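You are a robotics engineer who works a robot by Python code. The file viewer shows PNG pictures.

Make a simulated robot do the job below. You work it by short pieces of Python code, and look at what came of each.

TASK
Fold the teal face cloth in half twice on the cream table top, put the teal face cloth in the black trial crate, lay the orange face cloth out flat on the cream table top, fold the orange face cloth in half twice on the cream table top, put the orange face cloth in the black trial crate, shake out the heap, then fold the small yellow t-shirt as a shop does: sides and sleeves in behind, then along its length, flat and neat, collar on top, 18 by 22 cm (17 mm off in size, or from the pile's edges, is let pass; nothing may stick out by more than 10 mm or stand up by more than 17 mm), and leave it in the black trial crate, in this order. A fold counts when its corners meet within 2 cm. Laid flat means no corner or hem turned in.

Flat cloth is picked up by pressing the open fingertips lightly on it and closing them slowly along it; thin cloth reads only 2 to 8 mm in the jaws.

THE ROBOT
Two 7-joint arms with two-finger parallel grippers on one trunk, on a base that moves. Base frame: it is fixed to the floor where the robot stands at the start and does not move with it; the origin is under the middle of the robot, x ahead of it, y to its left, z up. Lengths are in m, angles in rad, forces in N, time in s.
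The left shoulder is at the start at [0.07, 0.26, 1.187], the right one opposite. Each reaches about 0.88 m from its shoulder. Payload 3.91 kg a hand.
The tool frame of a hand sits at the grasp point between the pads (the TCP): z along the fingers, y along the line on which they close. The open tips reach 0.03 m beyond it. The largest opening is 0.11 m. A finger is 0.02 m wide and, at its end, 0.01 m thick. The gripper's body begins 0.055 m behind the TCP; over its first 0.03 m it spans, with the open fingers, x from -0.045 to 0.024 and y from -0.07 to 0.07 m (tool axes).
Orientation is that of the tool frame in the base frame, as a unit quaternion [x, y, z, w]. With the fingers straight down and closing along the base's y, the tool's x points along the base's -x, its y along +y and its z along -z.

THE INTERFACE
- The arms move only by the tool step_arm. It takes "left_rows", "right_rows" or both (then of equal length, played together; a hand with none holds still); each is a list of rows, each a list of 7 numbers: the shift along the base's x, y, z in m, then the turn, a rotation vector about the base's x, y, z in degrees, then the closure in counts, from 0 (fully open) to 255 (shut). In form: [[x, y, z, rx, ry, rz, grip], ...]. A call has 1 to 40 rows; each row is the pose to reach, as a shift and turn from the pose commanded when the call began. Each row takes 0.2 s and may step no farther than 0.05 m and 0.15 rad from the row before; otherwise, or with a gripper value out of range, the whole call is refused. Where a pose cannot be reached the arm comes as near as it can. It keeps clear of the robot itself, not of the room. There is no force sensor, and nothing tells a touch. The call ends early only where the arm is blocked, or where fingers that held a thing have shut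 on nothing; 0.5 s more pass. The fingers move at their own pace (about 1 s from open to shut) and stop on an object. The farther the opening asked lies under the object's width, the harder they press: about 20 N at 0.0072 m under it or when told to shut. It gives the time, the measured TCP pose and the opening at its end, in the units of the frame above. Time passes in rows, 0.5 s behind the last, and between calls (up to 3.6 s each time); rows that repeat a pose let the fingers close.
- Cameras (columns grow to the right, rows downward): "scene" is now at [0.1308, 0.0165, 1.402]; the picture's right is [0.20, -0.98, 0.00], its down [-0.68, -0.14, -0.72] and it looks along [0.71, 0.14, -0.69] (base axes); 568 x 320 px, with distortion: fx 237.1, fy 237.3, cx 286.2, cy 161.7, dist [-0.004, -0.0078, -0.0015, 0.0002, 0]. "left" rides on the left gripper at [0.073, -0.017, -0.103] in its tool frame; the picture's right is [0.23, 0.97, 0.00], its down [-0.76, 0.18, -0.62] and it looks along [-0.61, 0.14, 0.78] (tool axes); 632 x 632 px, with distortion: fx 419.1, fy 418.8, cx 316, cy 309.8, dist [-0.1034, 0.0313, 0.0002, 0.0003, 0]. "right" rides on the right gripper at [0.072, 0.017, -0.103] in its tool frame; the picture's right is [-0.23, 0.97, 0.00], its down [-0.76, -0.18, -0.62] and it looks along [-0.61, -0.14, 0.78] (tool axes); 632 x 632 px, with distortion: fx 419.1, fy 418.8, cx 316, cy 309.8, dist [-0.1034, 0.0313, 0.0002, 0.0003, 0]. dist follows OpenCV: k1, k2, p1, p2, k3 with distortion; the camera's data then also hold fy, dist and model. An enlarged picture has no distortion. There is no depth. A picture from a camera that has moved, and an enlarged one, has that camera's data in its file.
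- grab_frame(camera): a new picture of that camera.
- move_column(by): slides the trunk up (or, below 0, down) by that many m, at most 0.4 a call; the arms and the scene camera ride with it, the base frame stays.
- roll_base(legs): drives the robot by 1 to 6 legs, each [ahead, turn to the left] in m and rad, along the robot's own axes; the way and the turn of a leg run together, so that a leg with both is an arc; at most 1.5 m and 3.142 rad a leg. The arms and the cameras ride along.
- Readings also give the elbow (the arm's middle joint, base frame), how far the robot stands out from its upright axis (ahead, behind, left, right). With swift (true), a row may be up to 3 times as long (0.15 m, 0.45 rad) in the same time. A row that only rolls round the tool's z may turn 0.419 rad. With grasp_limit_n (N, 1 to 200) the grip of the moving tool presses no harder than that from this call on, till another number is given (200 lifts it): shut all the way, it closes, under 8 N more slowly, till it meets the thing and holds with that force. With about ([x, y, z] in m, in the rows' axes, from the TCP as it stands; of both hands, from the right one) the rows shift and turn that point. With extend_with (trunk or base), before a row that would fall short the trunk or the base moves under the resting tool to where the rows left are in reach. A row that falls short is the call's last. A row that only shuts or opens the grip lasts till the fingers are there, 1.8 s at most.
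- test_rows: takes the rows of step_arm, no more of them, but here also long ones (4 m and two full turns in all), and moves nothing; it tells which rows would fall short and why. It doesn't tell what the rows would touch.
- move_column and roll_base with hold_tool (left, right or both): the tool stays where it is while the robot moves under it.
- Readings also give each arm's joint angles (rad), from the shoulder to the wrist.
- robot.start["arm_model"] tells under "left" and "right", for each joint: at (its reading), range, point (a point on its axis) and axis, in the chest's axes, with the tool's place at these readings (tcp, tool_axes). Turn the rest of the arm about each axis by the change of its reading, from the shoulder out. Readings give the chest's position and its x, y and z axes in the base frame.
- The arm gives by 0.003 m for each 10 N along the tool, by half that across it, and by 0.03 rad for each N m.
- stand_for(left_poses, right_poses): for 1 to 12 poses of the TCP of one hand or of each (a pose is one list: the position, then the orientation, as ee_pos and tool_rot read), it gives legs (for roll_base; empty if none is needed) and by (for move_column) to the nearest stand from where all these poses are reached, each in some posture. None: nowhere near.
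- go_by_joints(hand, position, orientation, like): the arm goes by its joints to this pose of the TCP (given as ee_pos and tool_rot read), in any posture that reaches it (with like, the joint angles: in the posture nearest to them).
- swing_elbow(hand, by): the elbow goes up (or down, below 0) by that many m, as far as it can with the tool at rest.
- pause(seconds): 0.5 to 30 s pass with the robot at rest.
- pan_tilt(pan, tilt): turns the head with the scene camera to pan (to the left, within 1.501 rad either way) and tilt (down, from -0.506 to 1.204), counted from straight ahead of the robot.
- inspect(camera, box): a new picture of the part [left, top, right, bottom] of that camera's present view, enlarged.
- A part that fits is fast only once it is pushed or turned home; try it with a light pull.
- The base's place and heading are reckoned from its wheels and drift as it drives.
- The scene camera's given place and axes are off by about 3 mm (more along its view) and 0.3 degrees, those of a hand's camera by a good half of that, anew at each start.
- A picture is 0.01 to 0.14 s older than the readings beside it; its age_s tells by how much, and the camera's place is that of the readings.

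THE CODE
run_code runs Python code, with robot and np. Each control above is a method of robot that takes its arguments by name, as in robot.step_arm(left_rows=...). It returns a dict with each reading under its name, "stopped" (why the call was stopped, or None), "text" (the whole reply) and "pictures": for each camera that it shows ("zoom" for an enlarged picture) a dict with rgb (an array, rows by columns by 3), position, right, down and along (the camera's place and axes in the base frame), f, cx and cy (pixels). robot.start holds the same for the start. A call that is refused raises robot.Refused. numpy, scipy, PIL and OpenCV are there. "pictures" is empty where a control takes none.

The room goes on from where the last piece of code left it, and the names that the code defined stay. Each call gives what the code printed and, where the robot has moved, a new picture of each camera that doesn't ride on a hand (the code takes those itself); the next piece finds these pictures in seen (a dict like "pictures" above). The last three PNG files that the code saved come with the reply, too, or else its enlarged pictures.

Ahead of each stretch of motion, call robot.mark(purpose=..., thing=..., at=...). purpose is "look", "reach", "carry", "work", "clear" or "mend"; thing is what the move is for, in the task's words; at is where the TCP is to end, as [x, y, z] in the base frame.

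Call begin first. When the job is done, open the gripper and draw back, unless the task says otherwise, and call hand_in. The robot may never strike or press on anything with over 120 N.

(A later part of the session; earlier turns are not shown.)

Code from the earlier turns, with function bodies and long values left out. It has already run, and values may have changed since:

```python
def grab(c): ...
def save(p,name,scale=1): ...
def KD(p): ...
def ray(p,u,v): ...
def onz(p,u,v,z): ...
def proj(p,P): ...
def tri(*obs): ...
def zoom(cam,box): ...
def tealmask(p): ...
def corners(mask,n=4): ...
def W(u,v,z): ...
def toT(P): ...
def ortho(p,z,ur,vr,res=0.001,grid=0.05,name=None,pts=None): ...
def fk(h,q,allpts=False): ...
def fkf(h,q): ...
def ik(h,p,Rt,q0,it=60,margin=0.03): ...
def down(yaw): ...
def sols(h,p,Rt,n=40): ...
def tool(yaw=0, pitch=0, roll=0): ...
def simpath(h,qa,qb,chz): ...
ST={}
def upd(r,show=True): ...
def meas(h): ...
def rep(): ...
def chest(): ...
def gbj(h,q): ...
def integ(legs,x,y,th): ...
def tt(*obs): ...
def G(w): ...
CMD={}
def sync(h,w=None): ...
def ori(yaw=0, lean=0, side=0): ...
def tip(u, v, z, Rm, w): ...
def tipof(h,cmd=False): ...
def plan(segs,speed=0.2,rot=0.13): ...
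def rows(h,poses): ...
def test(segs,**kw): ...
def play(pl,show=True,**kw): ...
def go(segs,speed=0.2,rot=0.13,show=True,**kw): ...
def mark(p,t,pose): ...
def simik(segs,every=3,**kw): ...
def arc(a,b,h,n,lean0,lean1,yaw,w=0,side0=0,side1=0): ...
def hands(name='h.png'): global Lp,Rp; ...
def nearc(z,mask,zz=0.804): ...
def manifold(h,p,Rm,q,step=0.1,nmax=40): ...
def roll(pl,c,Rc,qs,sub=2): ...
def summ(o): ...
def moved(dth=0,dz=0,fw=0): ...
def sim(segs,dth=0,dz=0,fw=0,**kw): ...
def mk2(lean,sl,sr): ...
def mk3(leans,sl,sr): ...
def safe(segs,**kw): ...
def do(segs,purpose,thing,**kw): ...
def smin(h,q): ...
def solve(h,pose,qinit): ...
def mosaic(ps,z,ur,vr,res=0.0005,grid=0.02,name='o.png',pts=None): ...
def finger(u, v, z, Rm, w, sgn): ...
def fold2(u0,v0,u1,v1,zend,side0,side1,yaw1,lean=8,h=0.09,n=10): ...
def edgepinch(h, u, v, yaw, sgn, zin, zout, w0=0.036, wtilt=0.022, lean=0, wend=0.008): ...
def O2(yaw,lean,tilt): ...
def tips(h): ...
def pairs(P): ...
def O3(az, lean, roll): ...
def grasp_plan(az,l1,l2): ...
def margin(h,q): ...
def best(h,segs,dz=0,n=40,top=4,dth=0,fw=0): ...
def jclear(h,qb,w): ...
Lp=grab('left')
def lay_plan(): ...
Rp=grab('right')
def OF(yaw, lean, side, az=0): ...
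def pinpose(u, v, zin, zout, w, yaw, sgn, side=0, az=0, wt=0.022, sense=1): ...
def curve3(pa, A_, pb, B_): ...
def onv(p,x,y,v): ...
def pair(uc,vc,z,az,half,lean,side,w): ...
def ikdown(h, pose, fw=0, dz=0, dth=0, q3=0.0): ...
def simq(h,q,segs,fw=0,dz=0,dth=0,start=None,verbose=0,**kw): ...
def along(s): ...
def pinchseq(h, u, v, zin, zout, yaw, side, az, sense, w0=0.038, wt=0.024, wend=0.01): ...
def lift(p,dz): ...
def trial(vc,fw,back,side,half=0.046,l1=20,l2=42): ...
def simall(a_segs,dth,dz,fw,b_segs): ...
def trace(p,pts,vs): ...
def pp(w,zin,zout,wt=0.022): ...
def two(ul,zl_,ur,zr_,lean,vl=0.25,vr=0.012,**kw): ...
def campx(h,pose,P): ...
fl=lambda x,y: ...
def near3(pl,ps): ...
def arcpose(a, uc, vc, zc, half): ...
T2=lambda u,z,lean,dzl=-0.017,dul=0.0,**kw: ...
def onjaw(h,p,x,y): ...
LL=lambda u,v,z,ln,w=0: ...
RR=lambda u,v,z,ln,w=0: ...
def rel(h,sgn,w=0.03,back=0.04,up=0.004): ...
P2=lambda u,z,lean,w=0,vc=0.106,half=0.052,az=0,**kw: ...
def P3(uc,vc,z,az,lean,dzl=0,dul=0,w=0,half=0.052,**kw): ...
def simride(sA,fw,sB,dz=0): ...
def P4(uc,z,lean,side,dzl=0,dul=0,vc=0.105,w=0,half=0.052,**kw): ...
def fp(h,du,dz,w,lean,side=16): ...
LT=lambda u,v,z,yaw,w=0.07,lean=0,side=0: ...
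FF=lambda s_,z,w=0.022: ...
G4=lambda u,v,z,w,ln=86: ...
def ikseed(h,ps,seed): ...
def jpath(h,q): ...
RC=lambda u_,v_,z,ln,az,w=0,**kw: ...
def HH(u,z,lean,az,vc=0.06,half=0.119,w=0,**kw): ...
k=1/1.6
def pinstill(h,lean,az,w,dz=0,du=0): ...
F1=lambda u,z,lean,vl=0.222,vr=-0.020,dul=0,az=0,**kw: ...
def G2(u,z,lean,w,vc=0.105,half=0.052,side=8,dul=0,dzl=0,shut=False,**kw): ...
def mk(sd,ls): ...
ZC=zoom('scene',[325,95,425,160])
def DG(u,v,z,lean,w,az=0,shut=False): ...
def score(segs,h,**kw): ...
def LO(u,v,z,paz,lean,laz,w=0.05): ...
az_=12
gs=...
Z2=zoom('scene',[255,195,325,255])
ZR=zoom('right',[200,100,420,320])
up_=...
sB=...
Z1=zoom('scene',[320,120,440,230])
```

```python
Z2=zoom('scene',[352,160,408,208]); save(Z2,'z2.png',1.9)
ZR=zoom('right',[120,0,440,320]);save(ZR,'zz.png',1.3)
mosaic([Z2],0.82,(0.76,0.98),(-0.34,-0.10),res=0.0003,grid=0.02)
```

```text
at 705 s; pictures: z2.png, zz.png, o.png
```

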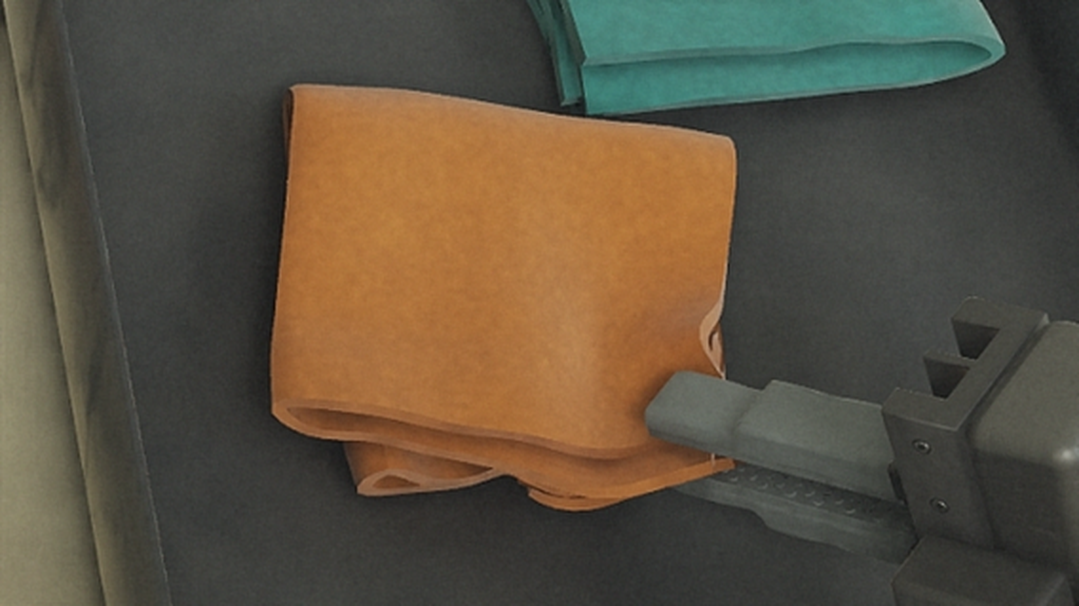

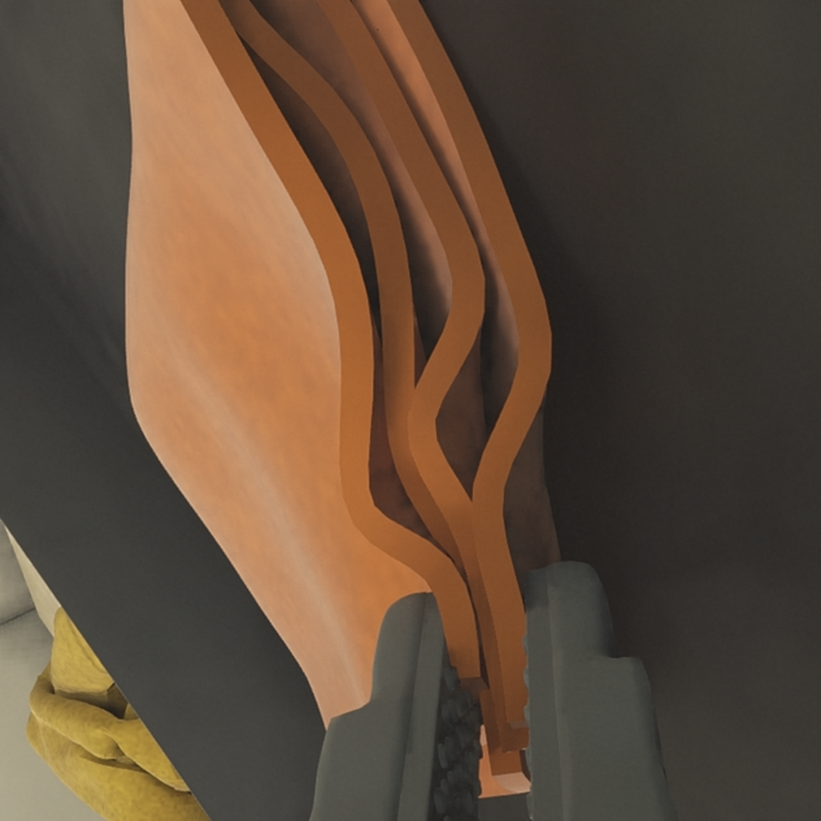

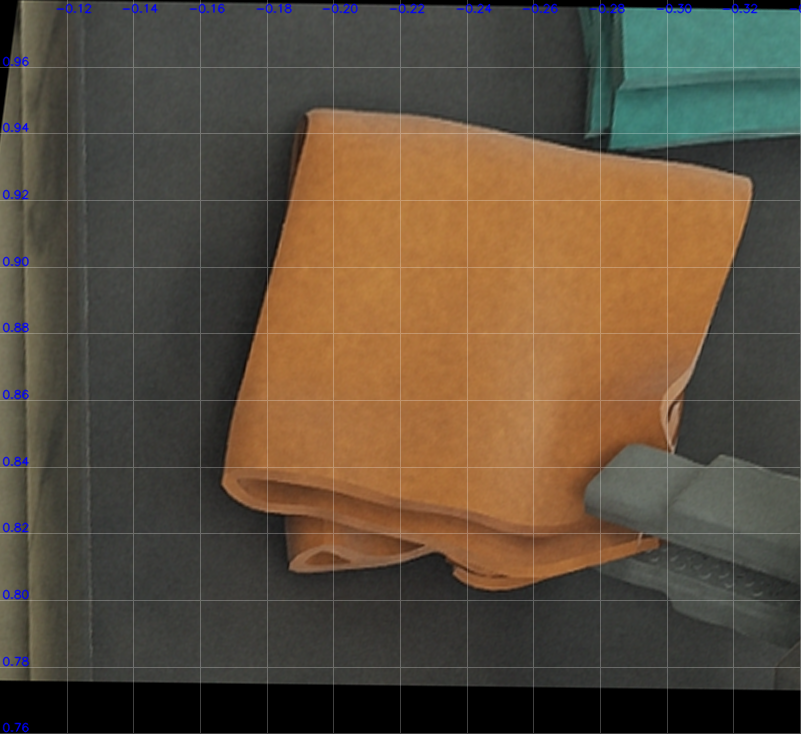

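```python
sB=[RC(0.82,-0.278,0.88,54,44,v=0.12),RC(0.795,-0.297,0.855,52,43,v=0.1),RC(0.772,-0.312,0.829,50,42,v=0.08)]
do(sB,'mend','orange face cloth')
Z2=zoom('scene',[356,168,416,222]); save(Z2,'z2.png',1.9)
ZR=zoom('right',[120,0,440,320]);save(ZR,'zz.png',1.3)
mosaic([Z2],0.82,(0.72,0.96),(-0.38,-0.12),res=0.0003,grid=0.02)
```

```text
r q2min 0.98 elb v -0.472..-0.454 q5 -0.14..-0.05 q6 0.26..0.30 q7 -0.82..-0.77 emax 0.0002 end [ 0.186  1.051 -1.074  1.356 -0.047  0.299 -0.801]
8 rows: every row is in reach
l tcpT [0.8345, 0.268, 0.9523] w 0.0595 elbT [0.435 0.373 1.042] q [-0.017, 0.059, -0.527, 1.895, 0.733, -1.087, -1.799]
r tcpT [0.7529, -0.327, 0.8497] w 0.0096 elbT [ 0.458 -0.47   1.217] q [0.175, 1.056, -1.065, 1.367, -0.044, 0.293, -0.805]
t 707.5 base [0.3118, 0.1756, 0.187] chest [0.3141, 0.1742, 1.4207] out [0.54, 0.28, 0.34, 0.65]
r tip [0.77, -0.3117, 0.8304] err [-2.   0.3  1.4]
at 708 s; pictures: scene, z2.png, zz.png, o.png
```

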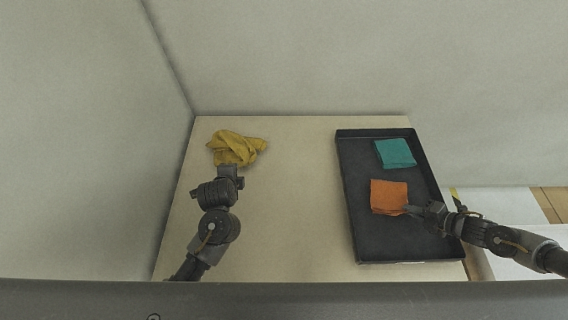

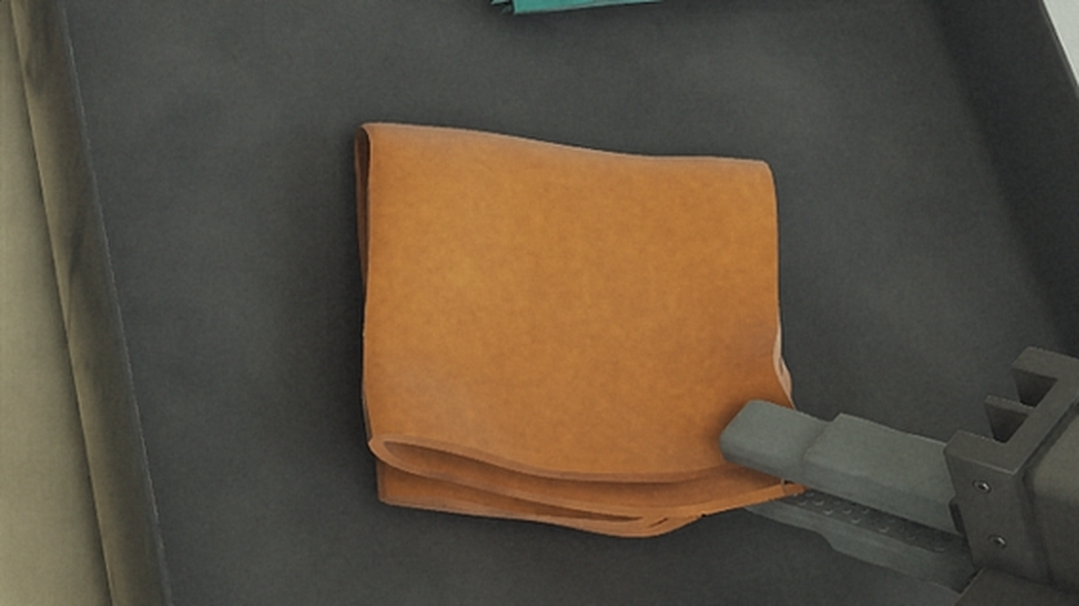

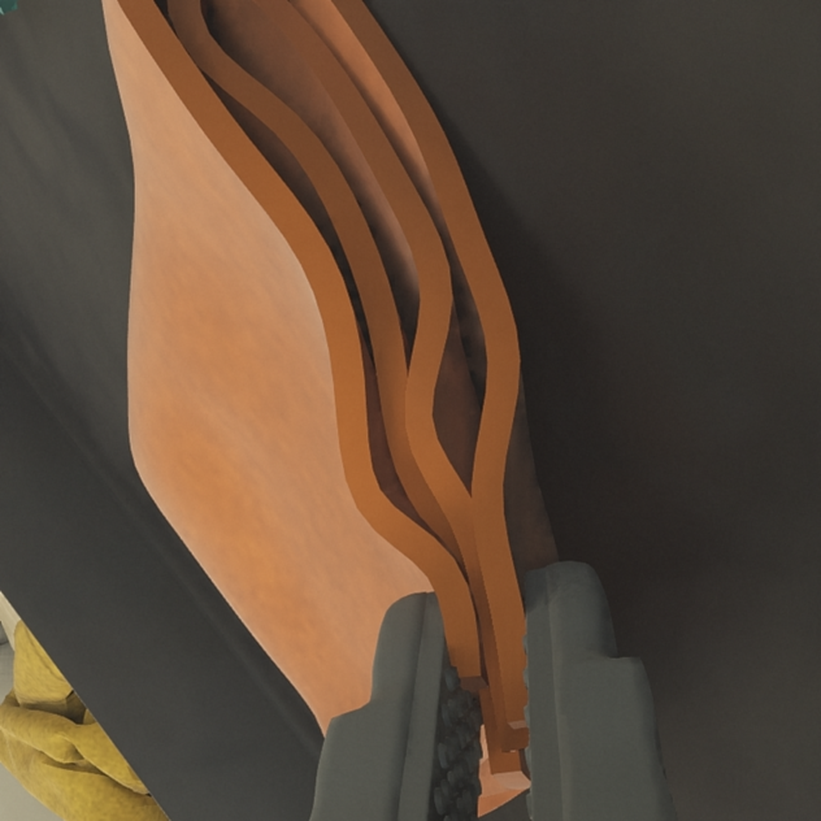

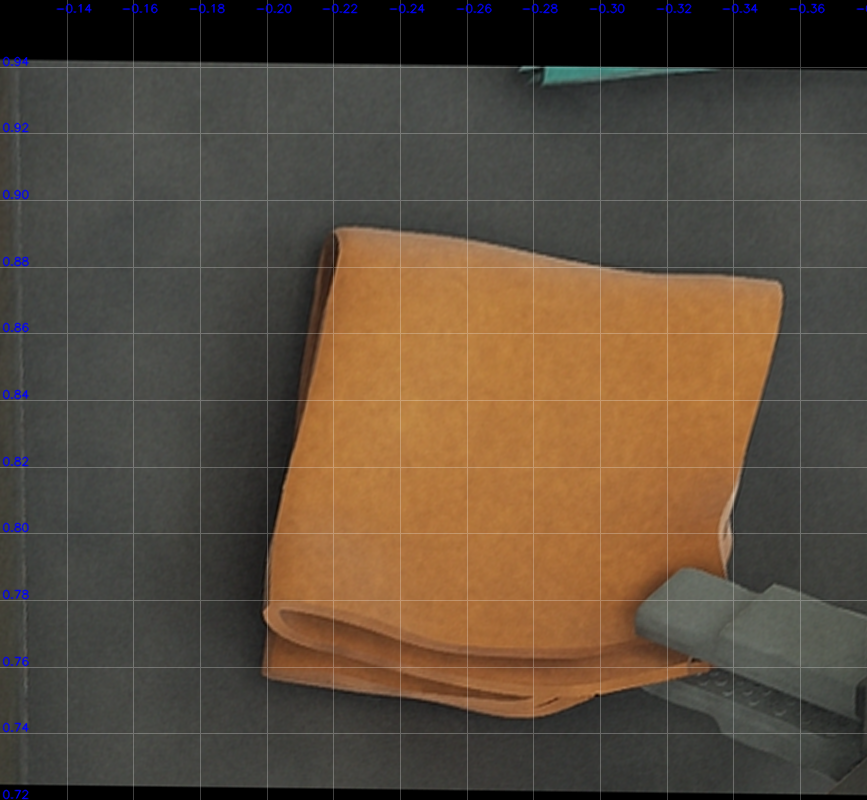

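```python
sB=[RC(0.80,-0.262,0.825,52,46,v=0.08),RC(0.825,-0.238,0.824,52,50,v=0.08)]
do(sB,'carry','orange face cloth')
Z2=zoom('scene',[335,145,415,215]); save(Z2,'z2.png',1.6)
mosaic([Z2],0.82,(0.78,1.02),(-0.34,-0.08),res=0.0003,grid=0.02)
```

```text
r q2min 0.90 elb v -0.464..-0.434 q5 -0.20..-0.07 q6 0.29..0.32 q7 -0.90..-0.82 emax 0.0003 end [ 0.37   0.902 -1.136  1.257 -0.199  0.318 -0.896]
7 rows: every row is in reach
l tcpT [0.8347, 0.2681, 0.9521] w 0.0595 elbT [0.435 0.373 1.042] q [-0.017, 0.059, -0.527, 1.894, 0.733, -1.087, -1.799]
r tcpT [0.8076, -0.2559, 0.8434] w 0.0096 elbT [ 0.509 -0.435  1.187] q [0.358, 0.908, -1.127, 1.269, -0.195, 0.312, -0.895]
t 709.4 base [0.3117, 0.1756, 0.187] chest [0.3145, 0.1746, 1.4207] out [0.54, 0.28, 0.34, 0.62]
r tip [0.8229, -0.2378, 0.825] err [-2.1  0.2  1. ]
at 709 s; pictures: scene, z2.png, o.png
```

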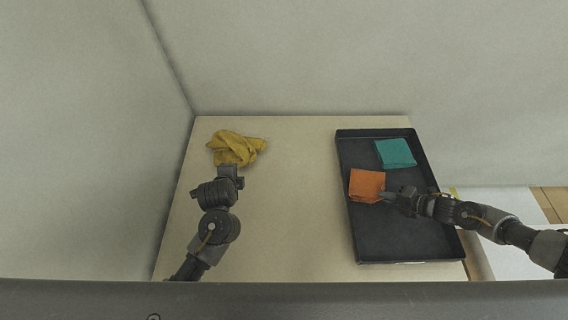

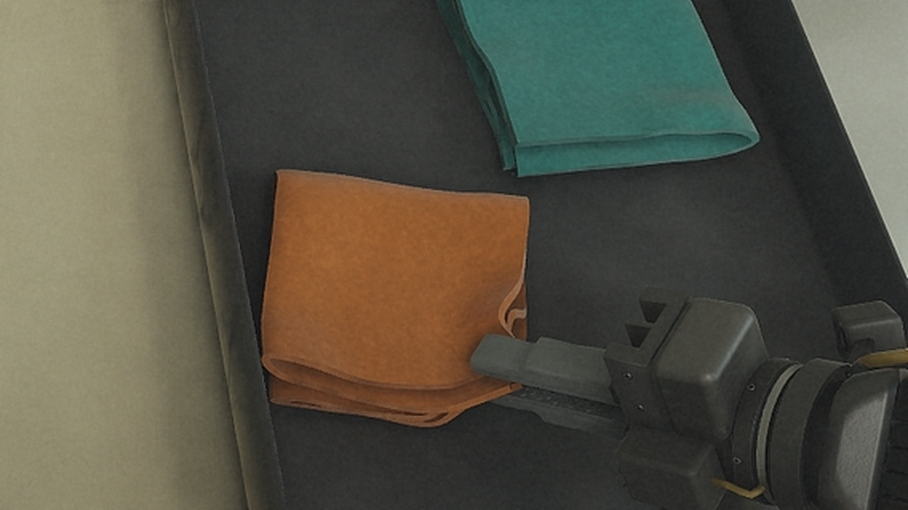

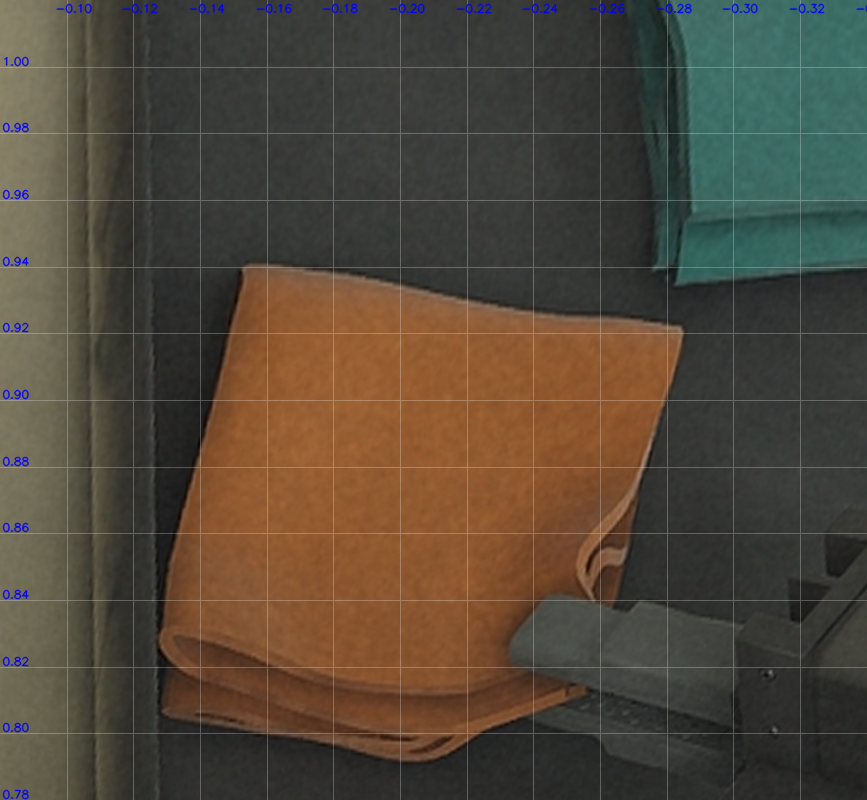

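```python
sB=[RC(0.832,-0.227,0.8235,54,58,v=0.05),RC(0.865,-0.232,0.8235,54,57,v=0.05)]
r=test(sB+[RC(0.975,-0.236,0.8235,54,50)])
do(sB,'carry','orange face cloth')
Z2=zoom('scene',[335,135,415,205]); save(Z2,'z2.png',1.6)
mosaic([Z2],0.82,(0.80,1.04),(-0.34,-0.08),res=0.0003,grid=0.02)
```

```text
9 rows: every row is in reach
   r q2min 0.80 elb v -0.428..-0.406 q5 -0.33..-0.24 q6 0.40..0.53 q7 -0.99..-0.94 emax 0.0003 end [ 0.536  0.799 -1.218  1.002 -0.325  0.526 -0.989]
6 rows: every row is in reach
l tcpT [0.8346, 0.268, 0.9523] w 0.0595 elbT [0.435 0.373 1.042] q [-0.017, 0.059, -0.527, 1.894, 0.733, -1.087, -1.799]
r tcpT [0.8506, -0.2519, 0.8422] w 0.0096 elbT [ 0.562 -0.407  1.182] q [0.536, 0.801, -1.218, 1.009, -0.328, 0.524, -0.991]
t 711.0 base [0.3118, 0.1756, 0.187] chest [0.3143, 0.1743, 1.4207] out [0.54, 0.28, 0.34, 0.59]
r tip [0.8637, -0.2315, 0.8245] err [-1.3  0.5  1. ]
at 711 s; pictures: scene, z2.png, o.png
```

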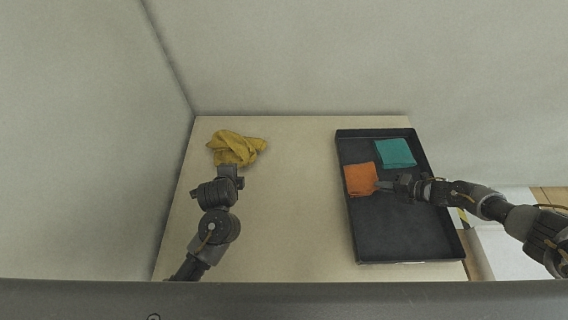

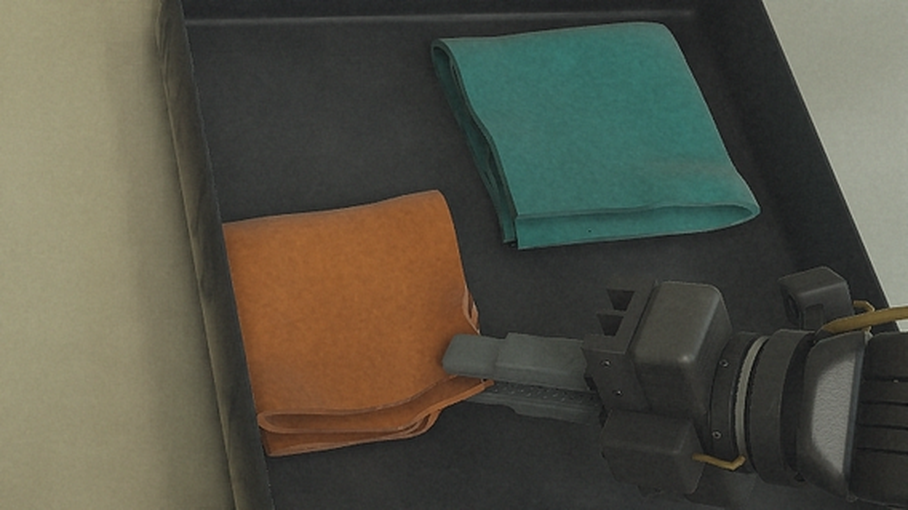

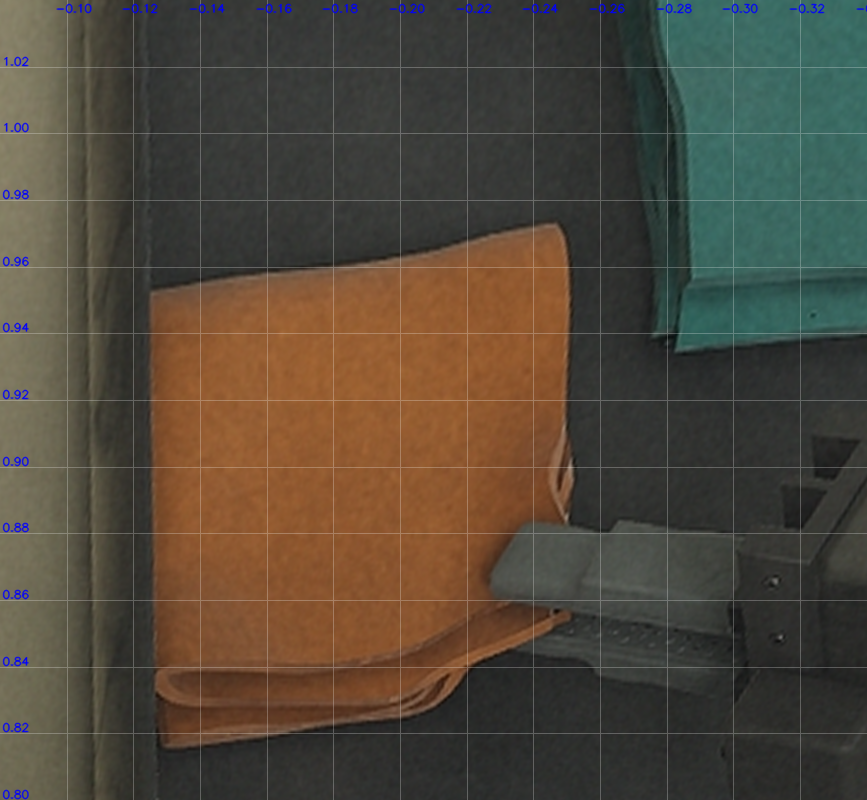

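```python
sB=[RC(0.885,-0.240,0.8235,52,48,v=0.06),RC(0.93,-0.243,0.8235,49,42,v=0.07),RC(0.968,-0.243,0.8235,47,39,v=0.06)]
do(sB,'carry','orange face cloth')
Z2=zoom('scene',[330,120,410,190]); save(Z2,'z2.png',1.6)
mosaic([Z2],0.82,(0.88,1.12),(-0.34,-0.08),res=0.0003,grid=0.02)
ZR=zoom('right',[120,0,500,380]);save(ZR,'zz.png',1.3)
```

```text
r q2min 0.65 elb v -0.407..-0.362 q5 -0.36..-0.28 q6 0.25..0.45 q7 -0.94..-0.81 emax 0.0003 end [ 0.656  0.649 -1.146  0.833 -0.365  0.253 -0.812]
10 rows: every row is in reach
l tcpT [0.8344, 0.268, 0.9524] w 0.0595 elbT [0.435 0.374 1.042] q [-0.017, 0.059, -0.527, 1.894, 0.733, -1.087, -1.799]
r tcpT [0.9482, -0.2572, 0.8452] w 0.0096 elbT [ 0.609 -0.364  1.176] q [0.648, 0.656, -1.14, 0.846, -0.363, 0.257, -0.815]
t 713.5 base [0.3118, 0.1756, 0.187] chest [0.3139, 0.1742, 1.4207] out [0.64, 0.28, 0.34, 0.55]
r tip [0.9653, -0.2432, 0.8249] err [-2.7 -0.2  1.4]
at 714 s; pictures: scene, z2.png, o.png, zz.png
```

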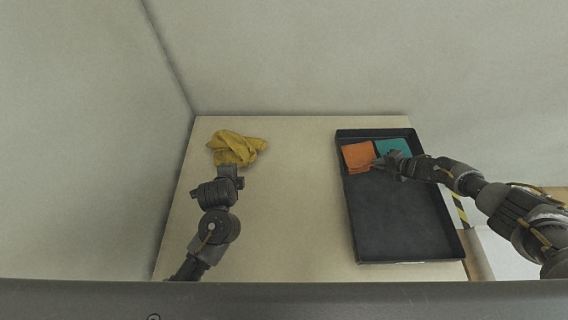

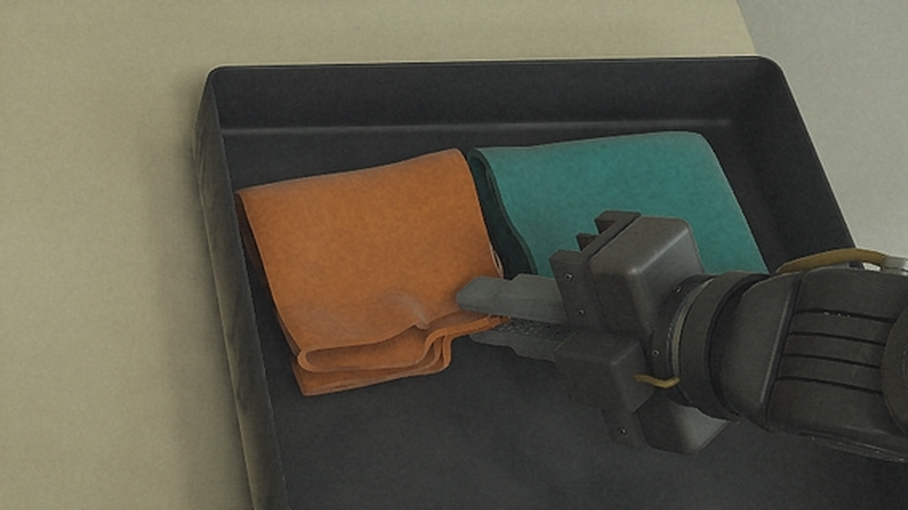

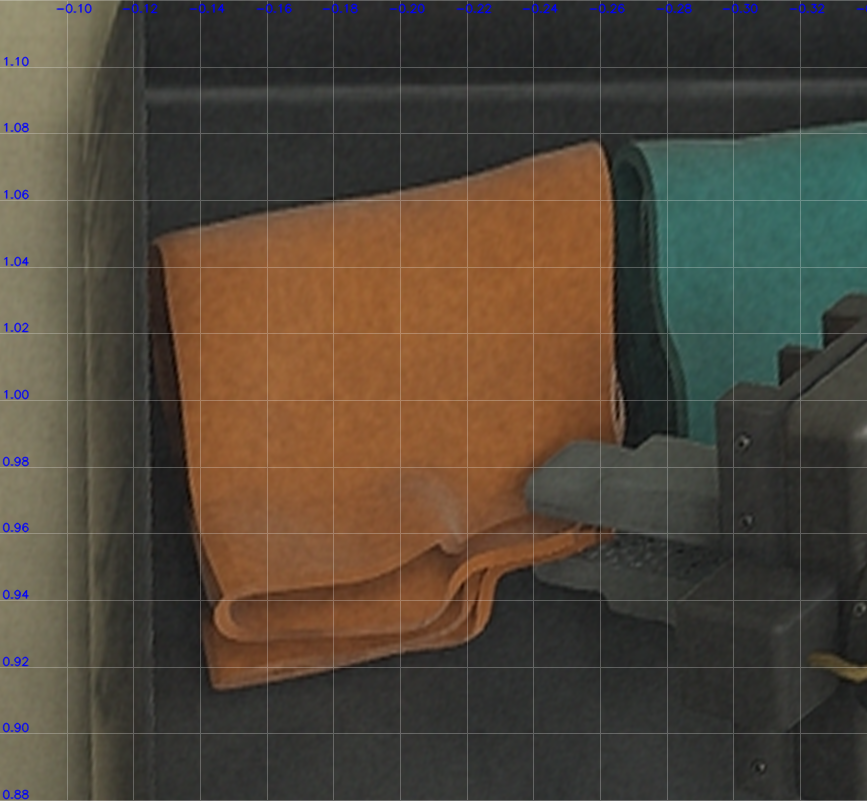

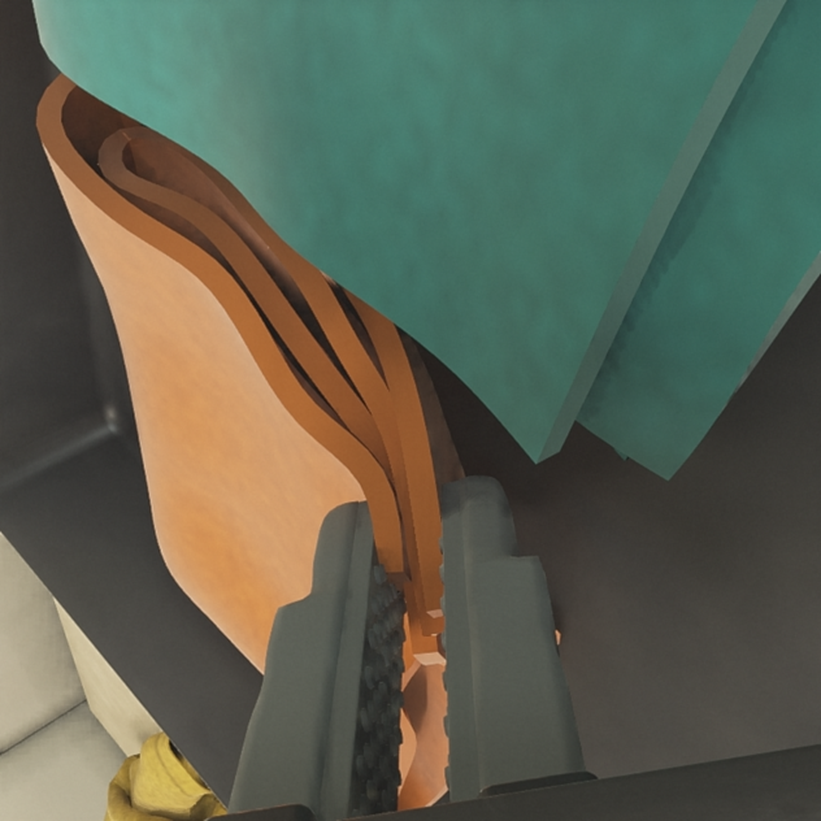

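```python
s1=RC(0.950,-0.249,0.8235,49,41,v=0.05)
do([s1],'carry','orange face cloth')
p,Rm,_=CMD['right'];f=toT(p+0.03*Rm[:,2]+0.005*Rm[:,1]);print(f)
d=np.array([np.cos(np.radians(30)),np.sin(np.radians(30)),0])
a=finger(*f,Rm,0.032,1);b=finger(*(f-0.042*d+[0,0,0.008]),Rm,0.035,1)
do([dict(R=a,n=3),dict(R=b,v=0.07)],'clear','orange face cloth')
Z2=zoom('scene',[335,135,395,185]); save(Z2,'z2.png',1.6)
ZR=zoom('right',[220,80,440,300]);save(ZR,'zz.png',1.3)
```

```text
r q2min 0.67 elb v -0.374..-0.368 q5 -0.35..-0.34 q6 0.28..0.31 q7 -0.84..-0.83 emax 0.0002 end [ 0.615  0.687 -1.136  0.87  -0.341  0.306 -0.838]
2 rows: every row is in reach
l tcpT [0.8345, 0.268, 0.9523] w 0.0595 elbT [0.435 0.373 1.042] q [-0.019, 0.059, -0.527, 1.895, 0.733, -1.087, -1.799]
r tcpT [0.9313, -0.2643, 0.8445] w 0.0096 elbT [ 0.595 -0.376  1.176] q [0.611, 0.695, -1.134, 0.885, -0.34, 0.304, -0.838]
t 714.4 base [0.3118, 0.1756, 0.187] chest [0.3143, 0.1743, 1.4207] out [0.62, 0.28, 0.34, 0.56]
r tip [0.9484, -0.2494, 0.8248] err [-1.6 -0.4  1.3]
[ 0.948 -0.251  0.82 ]
   r q2min 0.69 elb v -0.410..-0.375 q5 -0.35..-0.32 q6 0.24..0.30 q7 -0.83..-0.80 emax 0.0003 end [ 0.541  0.808 -1.097  1.073 -0.324  0.244 -0.805]
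7 rows: every row is in reach
l tcpT [0.8343, 0.2678, 0.9524] w 0.0595 elbT [0.435 0.373 1.042] q [-0.019, 0.059, -0.527, 1.895, 0.733, -1.087, -1.799]
r tcpT [0.9009, -0.2792, 0.8616] w 0.0347 elbT [ 0.563 -0.411  1.187] q [0.536, 0.813, -1.094, 1.086, -0.323, 0.241, -0.806]
t 716.4 base [0.3118, 0.1756, 0.187] chest [0.3141, 0.1741, 1.4207] out [0.6, 0.28, 0.34, 0.59]
r tip [0.918, -0.2642, 0.842] err [-1.8  0.4  1. ]
at 716 s; pictures: scene, z2.png, zz.png
```

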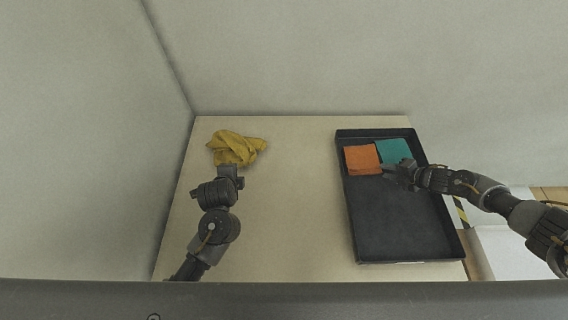

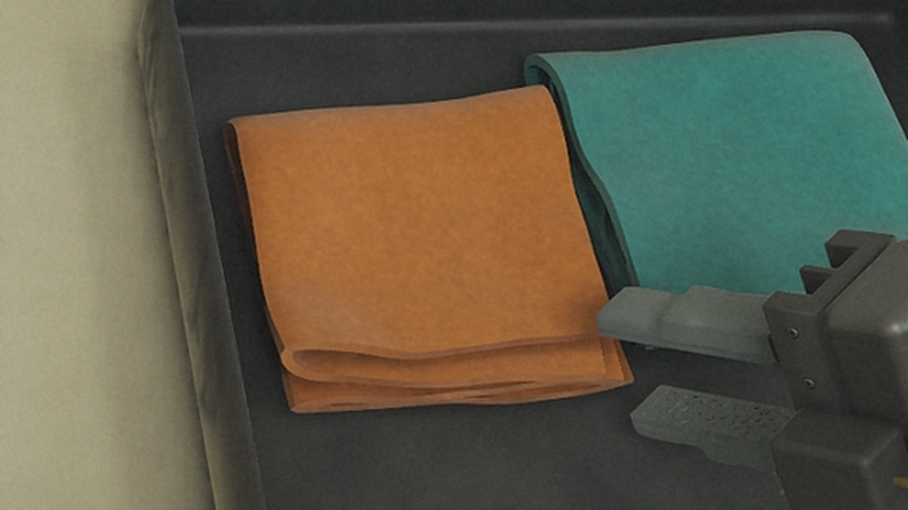

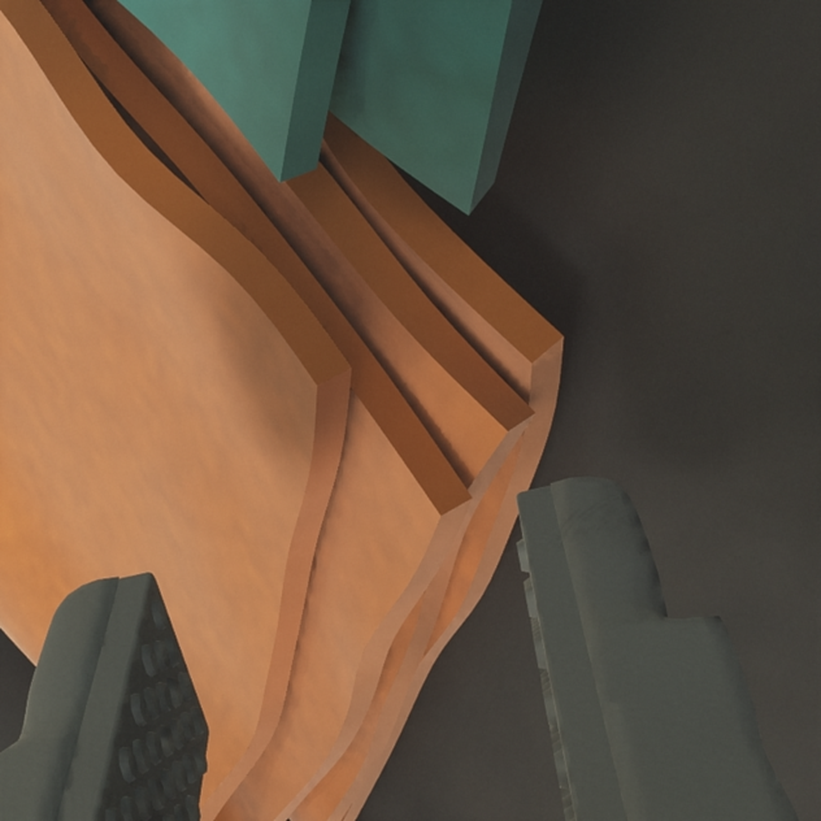

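```python
ZRo=ZR
Z2=zoom('scene',[200,122,275,175]); save(Z2,'z2.png',2.0)
ZL=zoom('left',[290,0,570,280]);save(ZL,'zz.png',1.5)
mosaic([Z2],0.82,(0.92,1.22),(0.14,0.50),res=0.0004,grid=0.02)
```

```text
at 716 s; pictures: z2.png, zz.png, o.png
```

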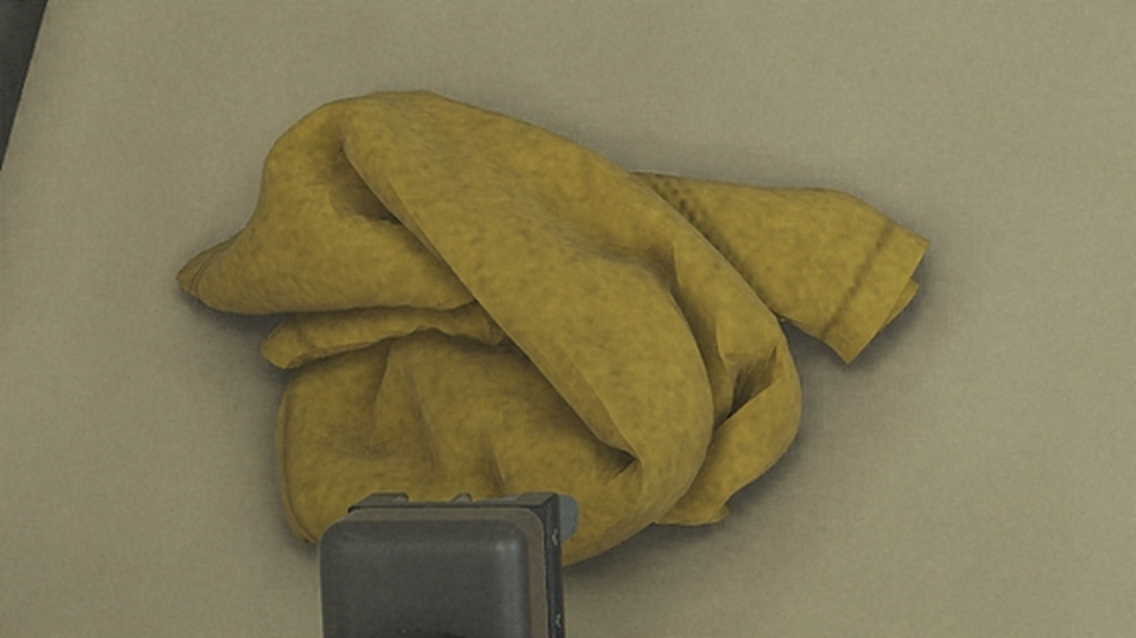

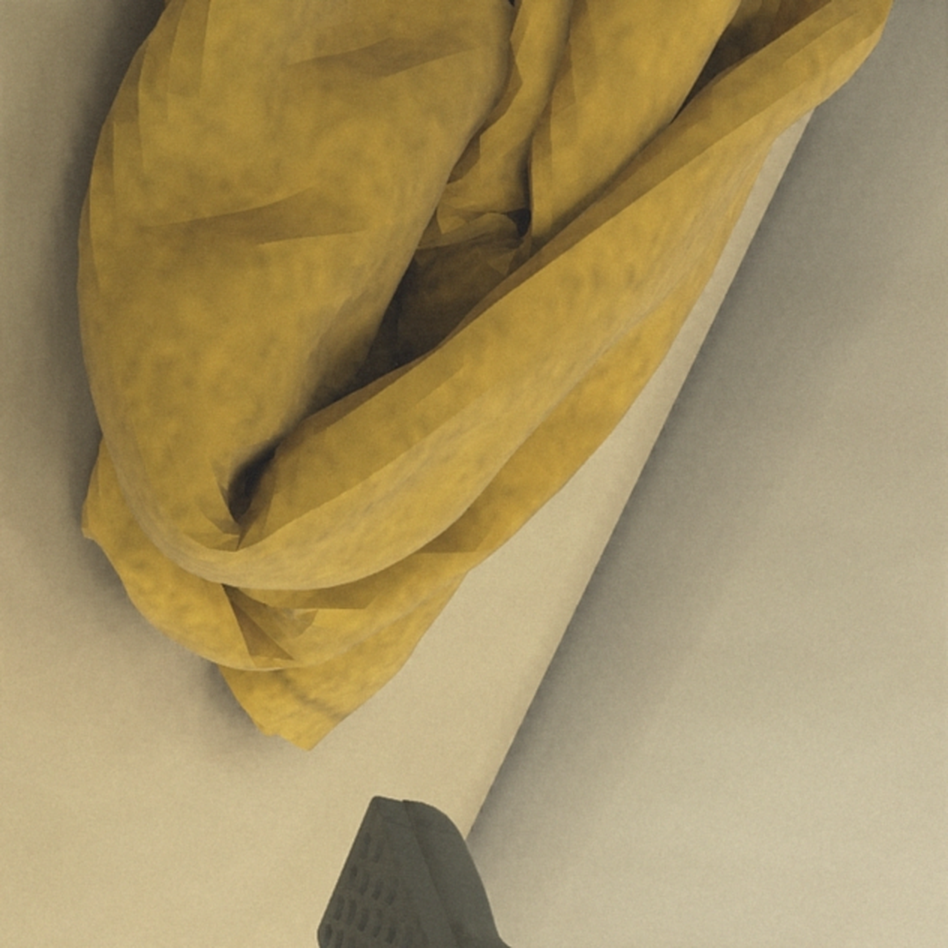

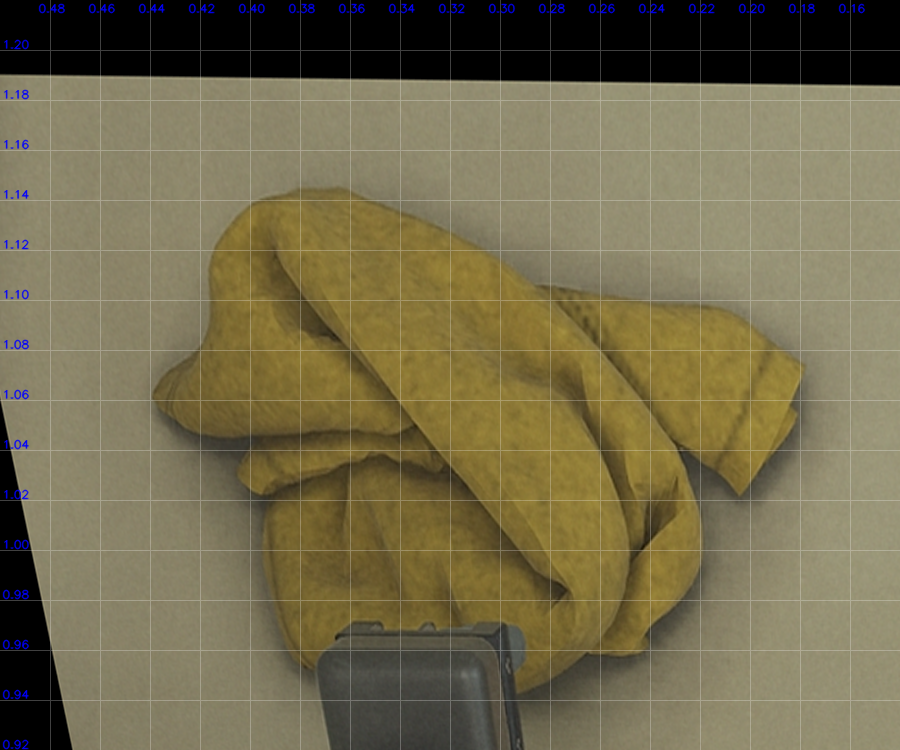

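```python
k2=0.5;k15=1/1.5
print('sleeve corner far',tt((Z2,929*k2,241*k2),(ZL,311*k15,749*k15)))
print('near corner',toT(onz(Z2,848*k2,364*k2,0.81)),'far',toT(onz(Z2,929*k2,241*k2,0.815)),'under',toT(onz(Z2,918*k2,286*k2,0.804)))
pin=np.array([1.062,0.214])
for dz in (-0.10,-0.14):
  for sd in (-12,-20):
    ps=pinchseq('left',*pin,0.806,0.804,-90,sd,63,1)
    print(dz,sd,ikdown('left',ps[0],dz=dz))
print(ST['trunk travel left (down, up)'])
```

```text
sleeve corner far (array([1.081, 0.179, 0.812]), array([0.001, 0.001]))
near corner [1.028 0.205 0.81 ] far [1.077 0.178 0.815] under [1.066 0.183 0.804]
-0.1 -12 (array([ 0.959, -0.13 , -0.347,  0.369, -0.392, -1.066,  0.231]), array([0.737, 0.304, 1.13 ]))
-0.1 -20 (array([ 0.739, -0.119, -0.229,  0.759, -0.212, -1.141, -0.001]), array([0.69 , 0.312, 1.064]))
-0.14 -12 (array([ 0.863, -0.131, -0.231,  0.68 , -0.334, -1.316,  0.125]), array([0.719, 0.307, 1.06 ]))
-0.14 -20 (array([ 0.721, -0.125, -0.192,  0.918, -0.232, -1.288, -0.004]), array([0.685, 0.311, 1.02 ]))
[-0.931, 0.009]
at 716 s; pictures: none, as the robot has not moved
```

```python
sA=[dict(R=tip(0.89,-0.27,0.90,OF(90,52,0,36),0.04),L=tip(0.88,0.25,0.96,OF(-90,42,0,10),0.05)),dict(R=tip(0.80,-0.14,1.10,OF(90,70,0,12),0.05),L=tip(0.99,0.19,1.025,OF(-90,15,-40,50),0.045))]
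ps=pinchseq('left',*pin,0.806,0.804,-90,-12,63,1,w0=0.045)
sB=[dict(L=tip(1.045,0.19,0.855,OF(-90,3,-14,63),0.045))]
o=simride(sA,0,sB+[dict(L=ps[0])],dz=-0.14)
```

```text
l q2min -0.37 elb v 0.226..0.353 q5 0.34..1.33 q6 -1.29..-1.08 q7 -2.12..-1.15 emax 0.0003 end [ 0.337 -0.371 -0.     1.66   0.34  -1.294 -1.146]
   r q2min 0.81 elb v -0.476..-0.411 q5 -0.28..0.68 q6 -0.77..0.15 q7 -1.30..-0.62 emax 0.0002 end [-0.068  0.806 -0.823  2.416  0.685 -0.769 -1.297]
fw 0 dz -0.14
   l q2min -0.30 elb v 0.251..0.266 q5 0.50..0.67 q6 -1.47..-1.27 q7 -1.07..-0.74 emax 0.0002 end [ 0.871 -0.291 -0.042  0.625  0.515 -1.267 -0.741]
at 716 s; pictures: none, as the robot has not moved
```

```python
sA=[dict(R=tip(0.89,-0.27,0.90,OF(90,52,0,36),0.04),L=tip(0.88,0.25,0.96,OF(-90,42,-3,5),0.05)),dict(R=tip(0.85,-0.14,1.09,OF(90,66,0,14),0.05),L=tip(1.00,0.19,1.02,OF(-90,18,-35,45),0.045))]
if do(sA,'reach','small yellow t-shirt'):
    robot.mark(purpose='reach',thing='small yellow t-shirt',at=W(1.0,0.19,0.9).tolist())
    upd(robot.move_column(by=-0.14));sync('left');sync('right');print(tipof('left'),tipof('right'))
    do(sB,'reach','small yellow t-shirt')
hands()
Z2=zoom('scene',[330,100,420,170]); save(Z2,'z2.png',1.6)
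```

```text
l q2min -0.37 elb v 0.226..0.363 q5 0.59..0.98 q6 -1.30..-1.12 q7 -1.92..-1.41 emax 0.0003 end [ 0.407 -0.371 -0.044  1.571  0.587 -1.299 -1.413]
   r q2min 0.88 elb v -0.470..-0.431 q5 -0.28..0.37 q6 -0.86..0.15 q7 -0.92..-0.60 emax 0.0002 end [ 0.152  0.879 -0.849  2.292  0.374 -0.856 -0.924]
8 rows: every row is in reach
l tcpT [0.9806, 0.1974, 1.0445] w 0.0446 elbT [0.586 0.307 1.087] q [0.391, -0.141, -0.155, 1.607, -0.187, -1.342, -0.506]
r tcpT [0.821, -0.1463, 1.1029] w 0.0496 elbT [ 0.47  -0.435  1.173] q [0.173, 0.895, -0.899, 2.299, 0.421, -0.853, -0.932]
t 720.3 base [0.3118, 0.1756, 0.187] chest [0.3136, 0.1746, 1.4206] out [0.68, 0.28, 0.32, 0.62]
l tip [0.9983, 0.1907, 1.0212] err [-1.7  0.7  1.2]
r tip [0.8476, -0.1396, 1.0908] err [-2.4  0.4  0.8]
l tcpT [0.9802, 0.1966, 0.9051] w 0.0446 elbT [0.586 0.307 0.946] q [0.391, -0.141, -0.157, 1.611, -0.187, -1.344, -0.503]
r tcpT [0.821, -0.1468, 0.964] w 0.0496 elbT [ 0.472 -0.435  1.034] q [0.182, 0.901, -0.909, 2.302, 0.429, -0.857, -0.932]
t 722.6 base [0.3118, 0.1756, 0.187] chest [0.3137, 0.1743, 1.2802] out [0.68, 0.28, 0.32, 0.62]
[0.998 0.19  0.882] [ 0.848 -0.14   0.952]
   l q2min -0.19 elb v 0.286..0.307 q5 -0.11..0.06 q6 -1.52..-1.40 q7 -0.45..-0.26 emax 0.0001 end [ 0.771 -0.191 -0.196  0.985  0.065 -1.525 -0.259]
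5 rows: every row is in reach
l tcpT [1.0391, 0.1922, 0.8833] w 0.0446 elbT [0.696 0.286 1.037] q [0.777, -0.192, -0.192, 0.974, 0.059, -1.524, -0.251]
r tcpT [0.8215, -0.1466, 0.9633] w 0.0496 elbT [ 0.472 -0.435  1.034] q [0.183, 0.901, -0.909, 2.3, 0.428, -0.855, -0.93]
t 724.1 base [0.3117, 0.1756, 0.187] chest [0.3142, 0.1742, 1.2801] out [0.73, 0.28, 0.33, 0.62]
l tip [1.0461, 0.1903, 0.8542] err [ 1.1  0.3 -0.8]
at 724 s; pictures: scene, h.png, z2.png
```

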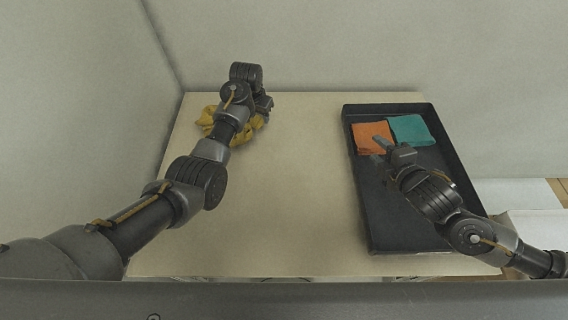

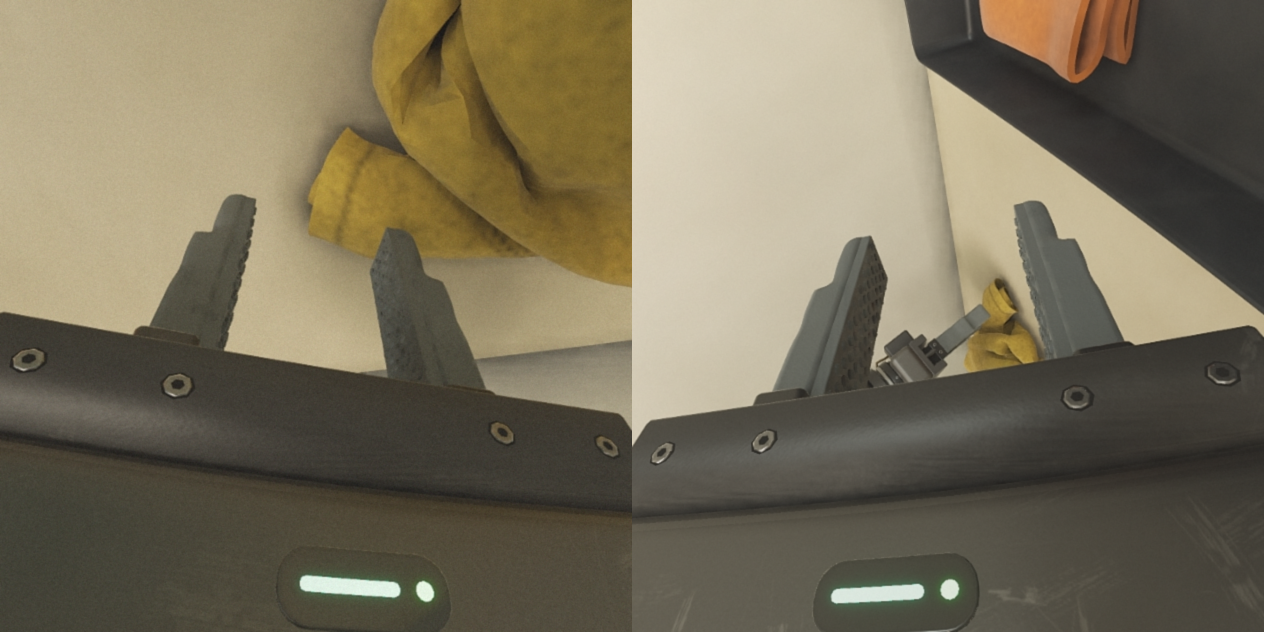

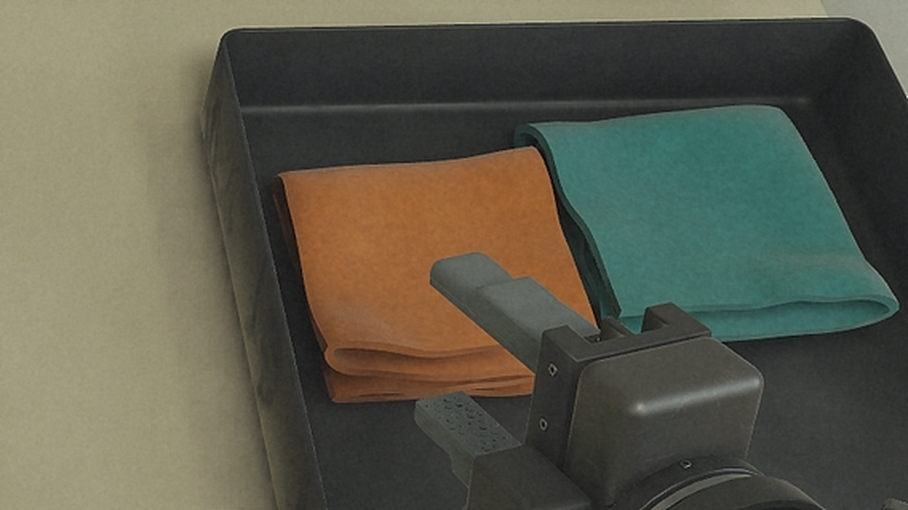

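```python
ZL=zoom('left',[280,100,460,280]);ZR=zoom('right',[325,265,405,345]);save(np.hstack([ZL['rgb'],ZR['rgb']]),'zz.png')
for px in [(347,127),(308,234),(308,198)]: print(toT(onz(Lp,*px,0.81)))
```

```text
[1.029 0.208 0.81 ]
[1.08  0.178 0.81 ]
[1.059 0.184 0.81 ]
at 724 s; pictures: zz.png
```

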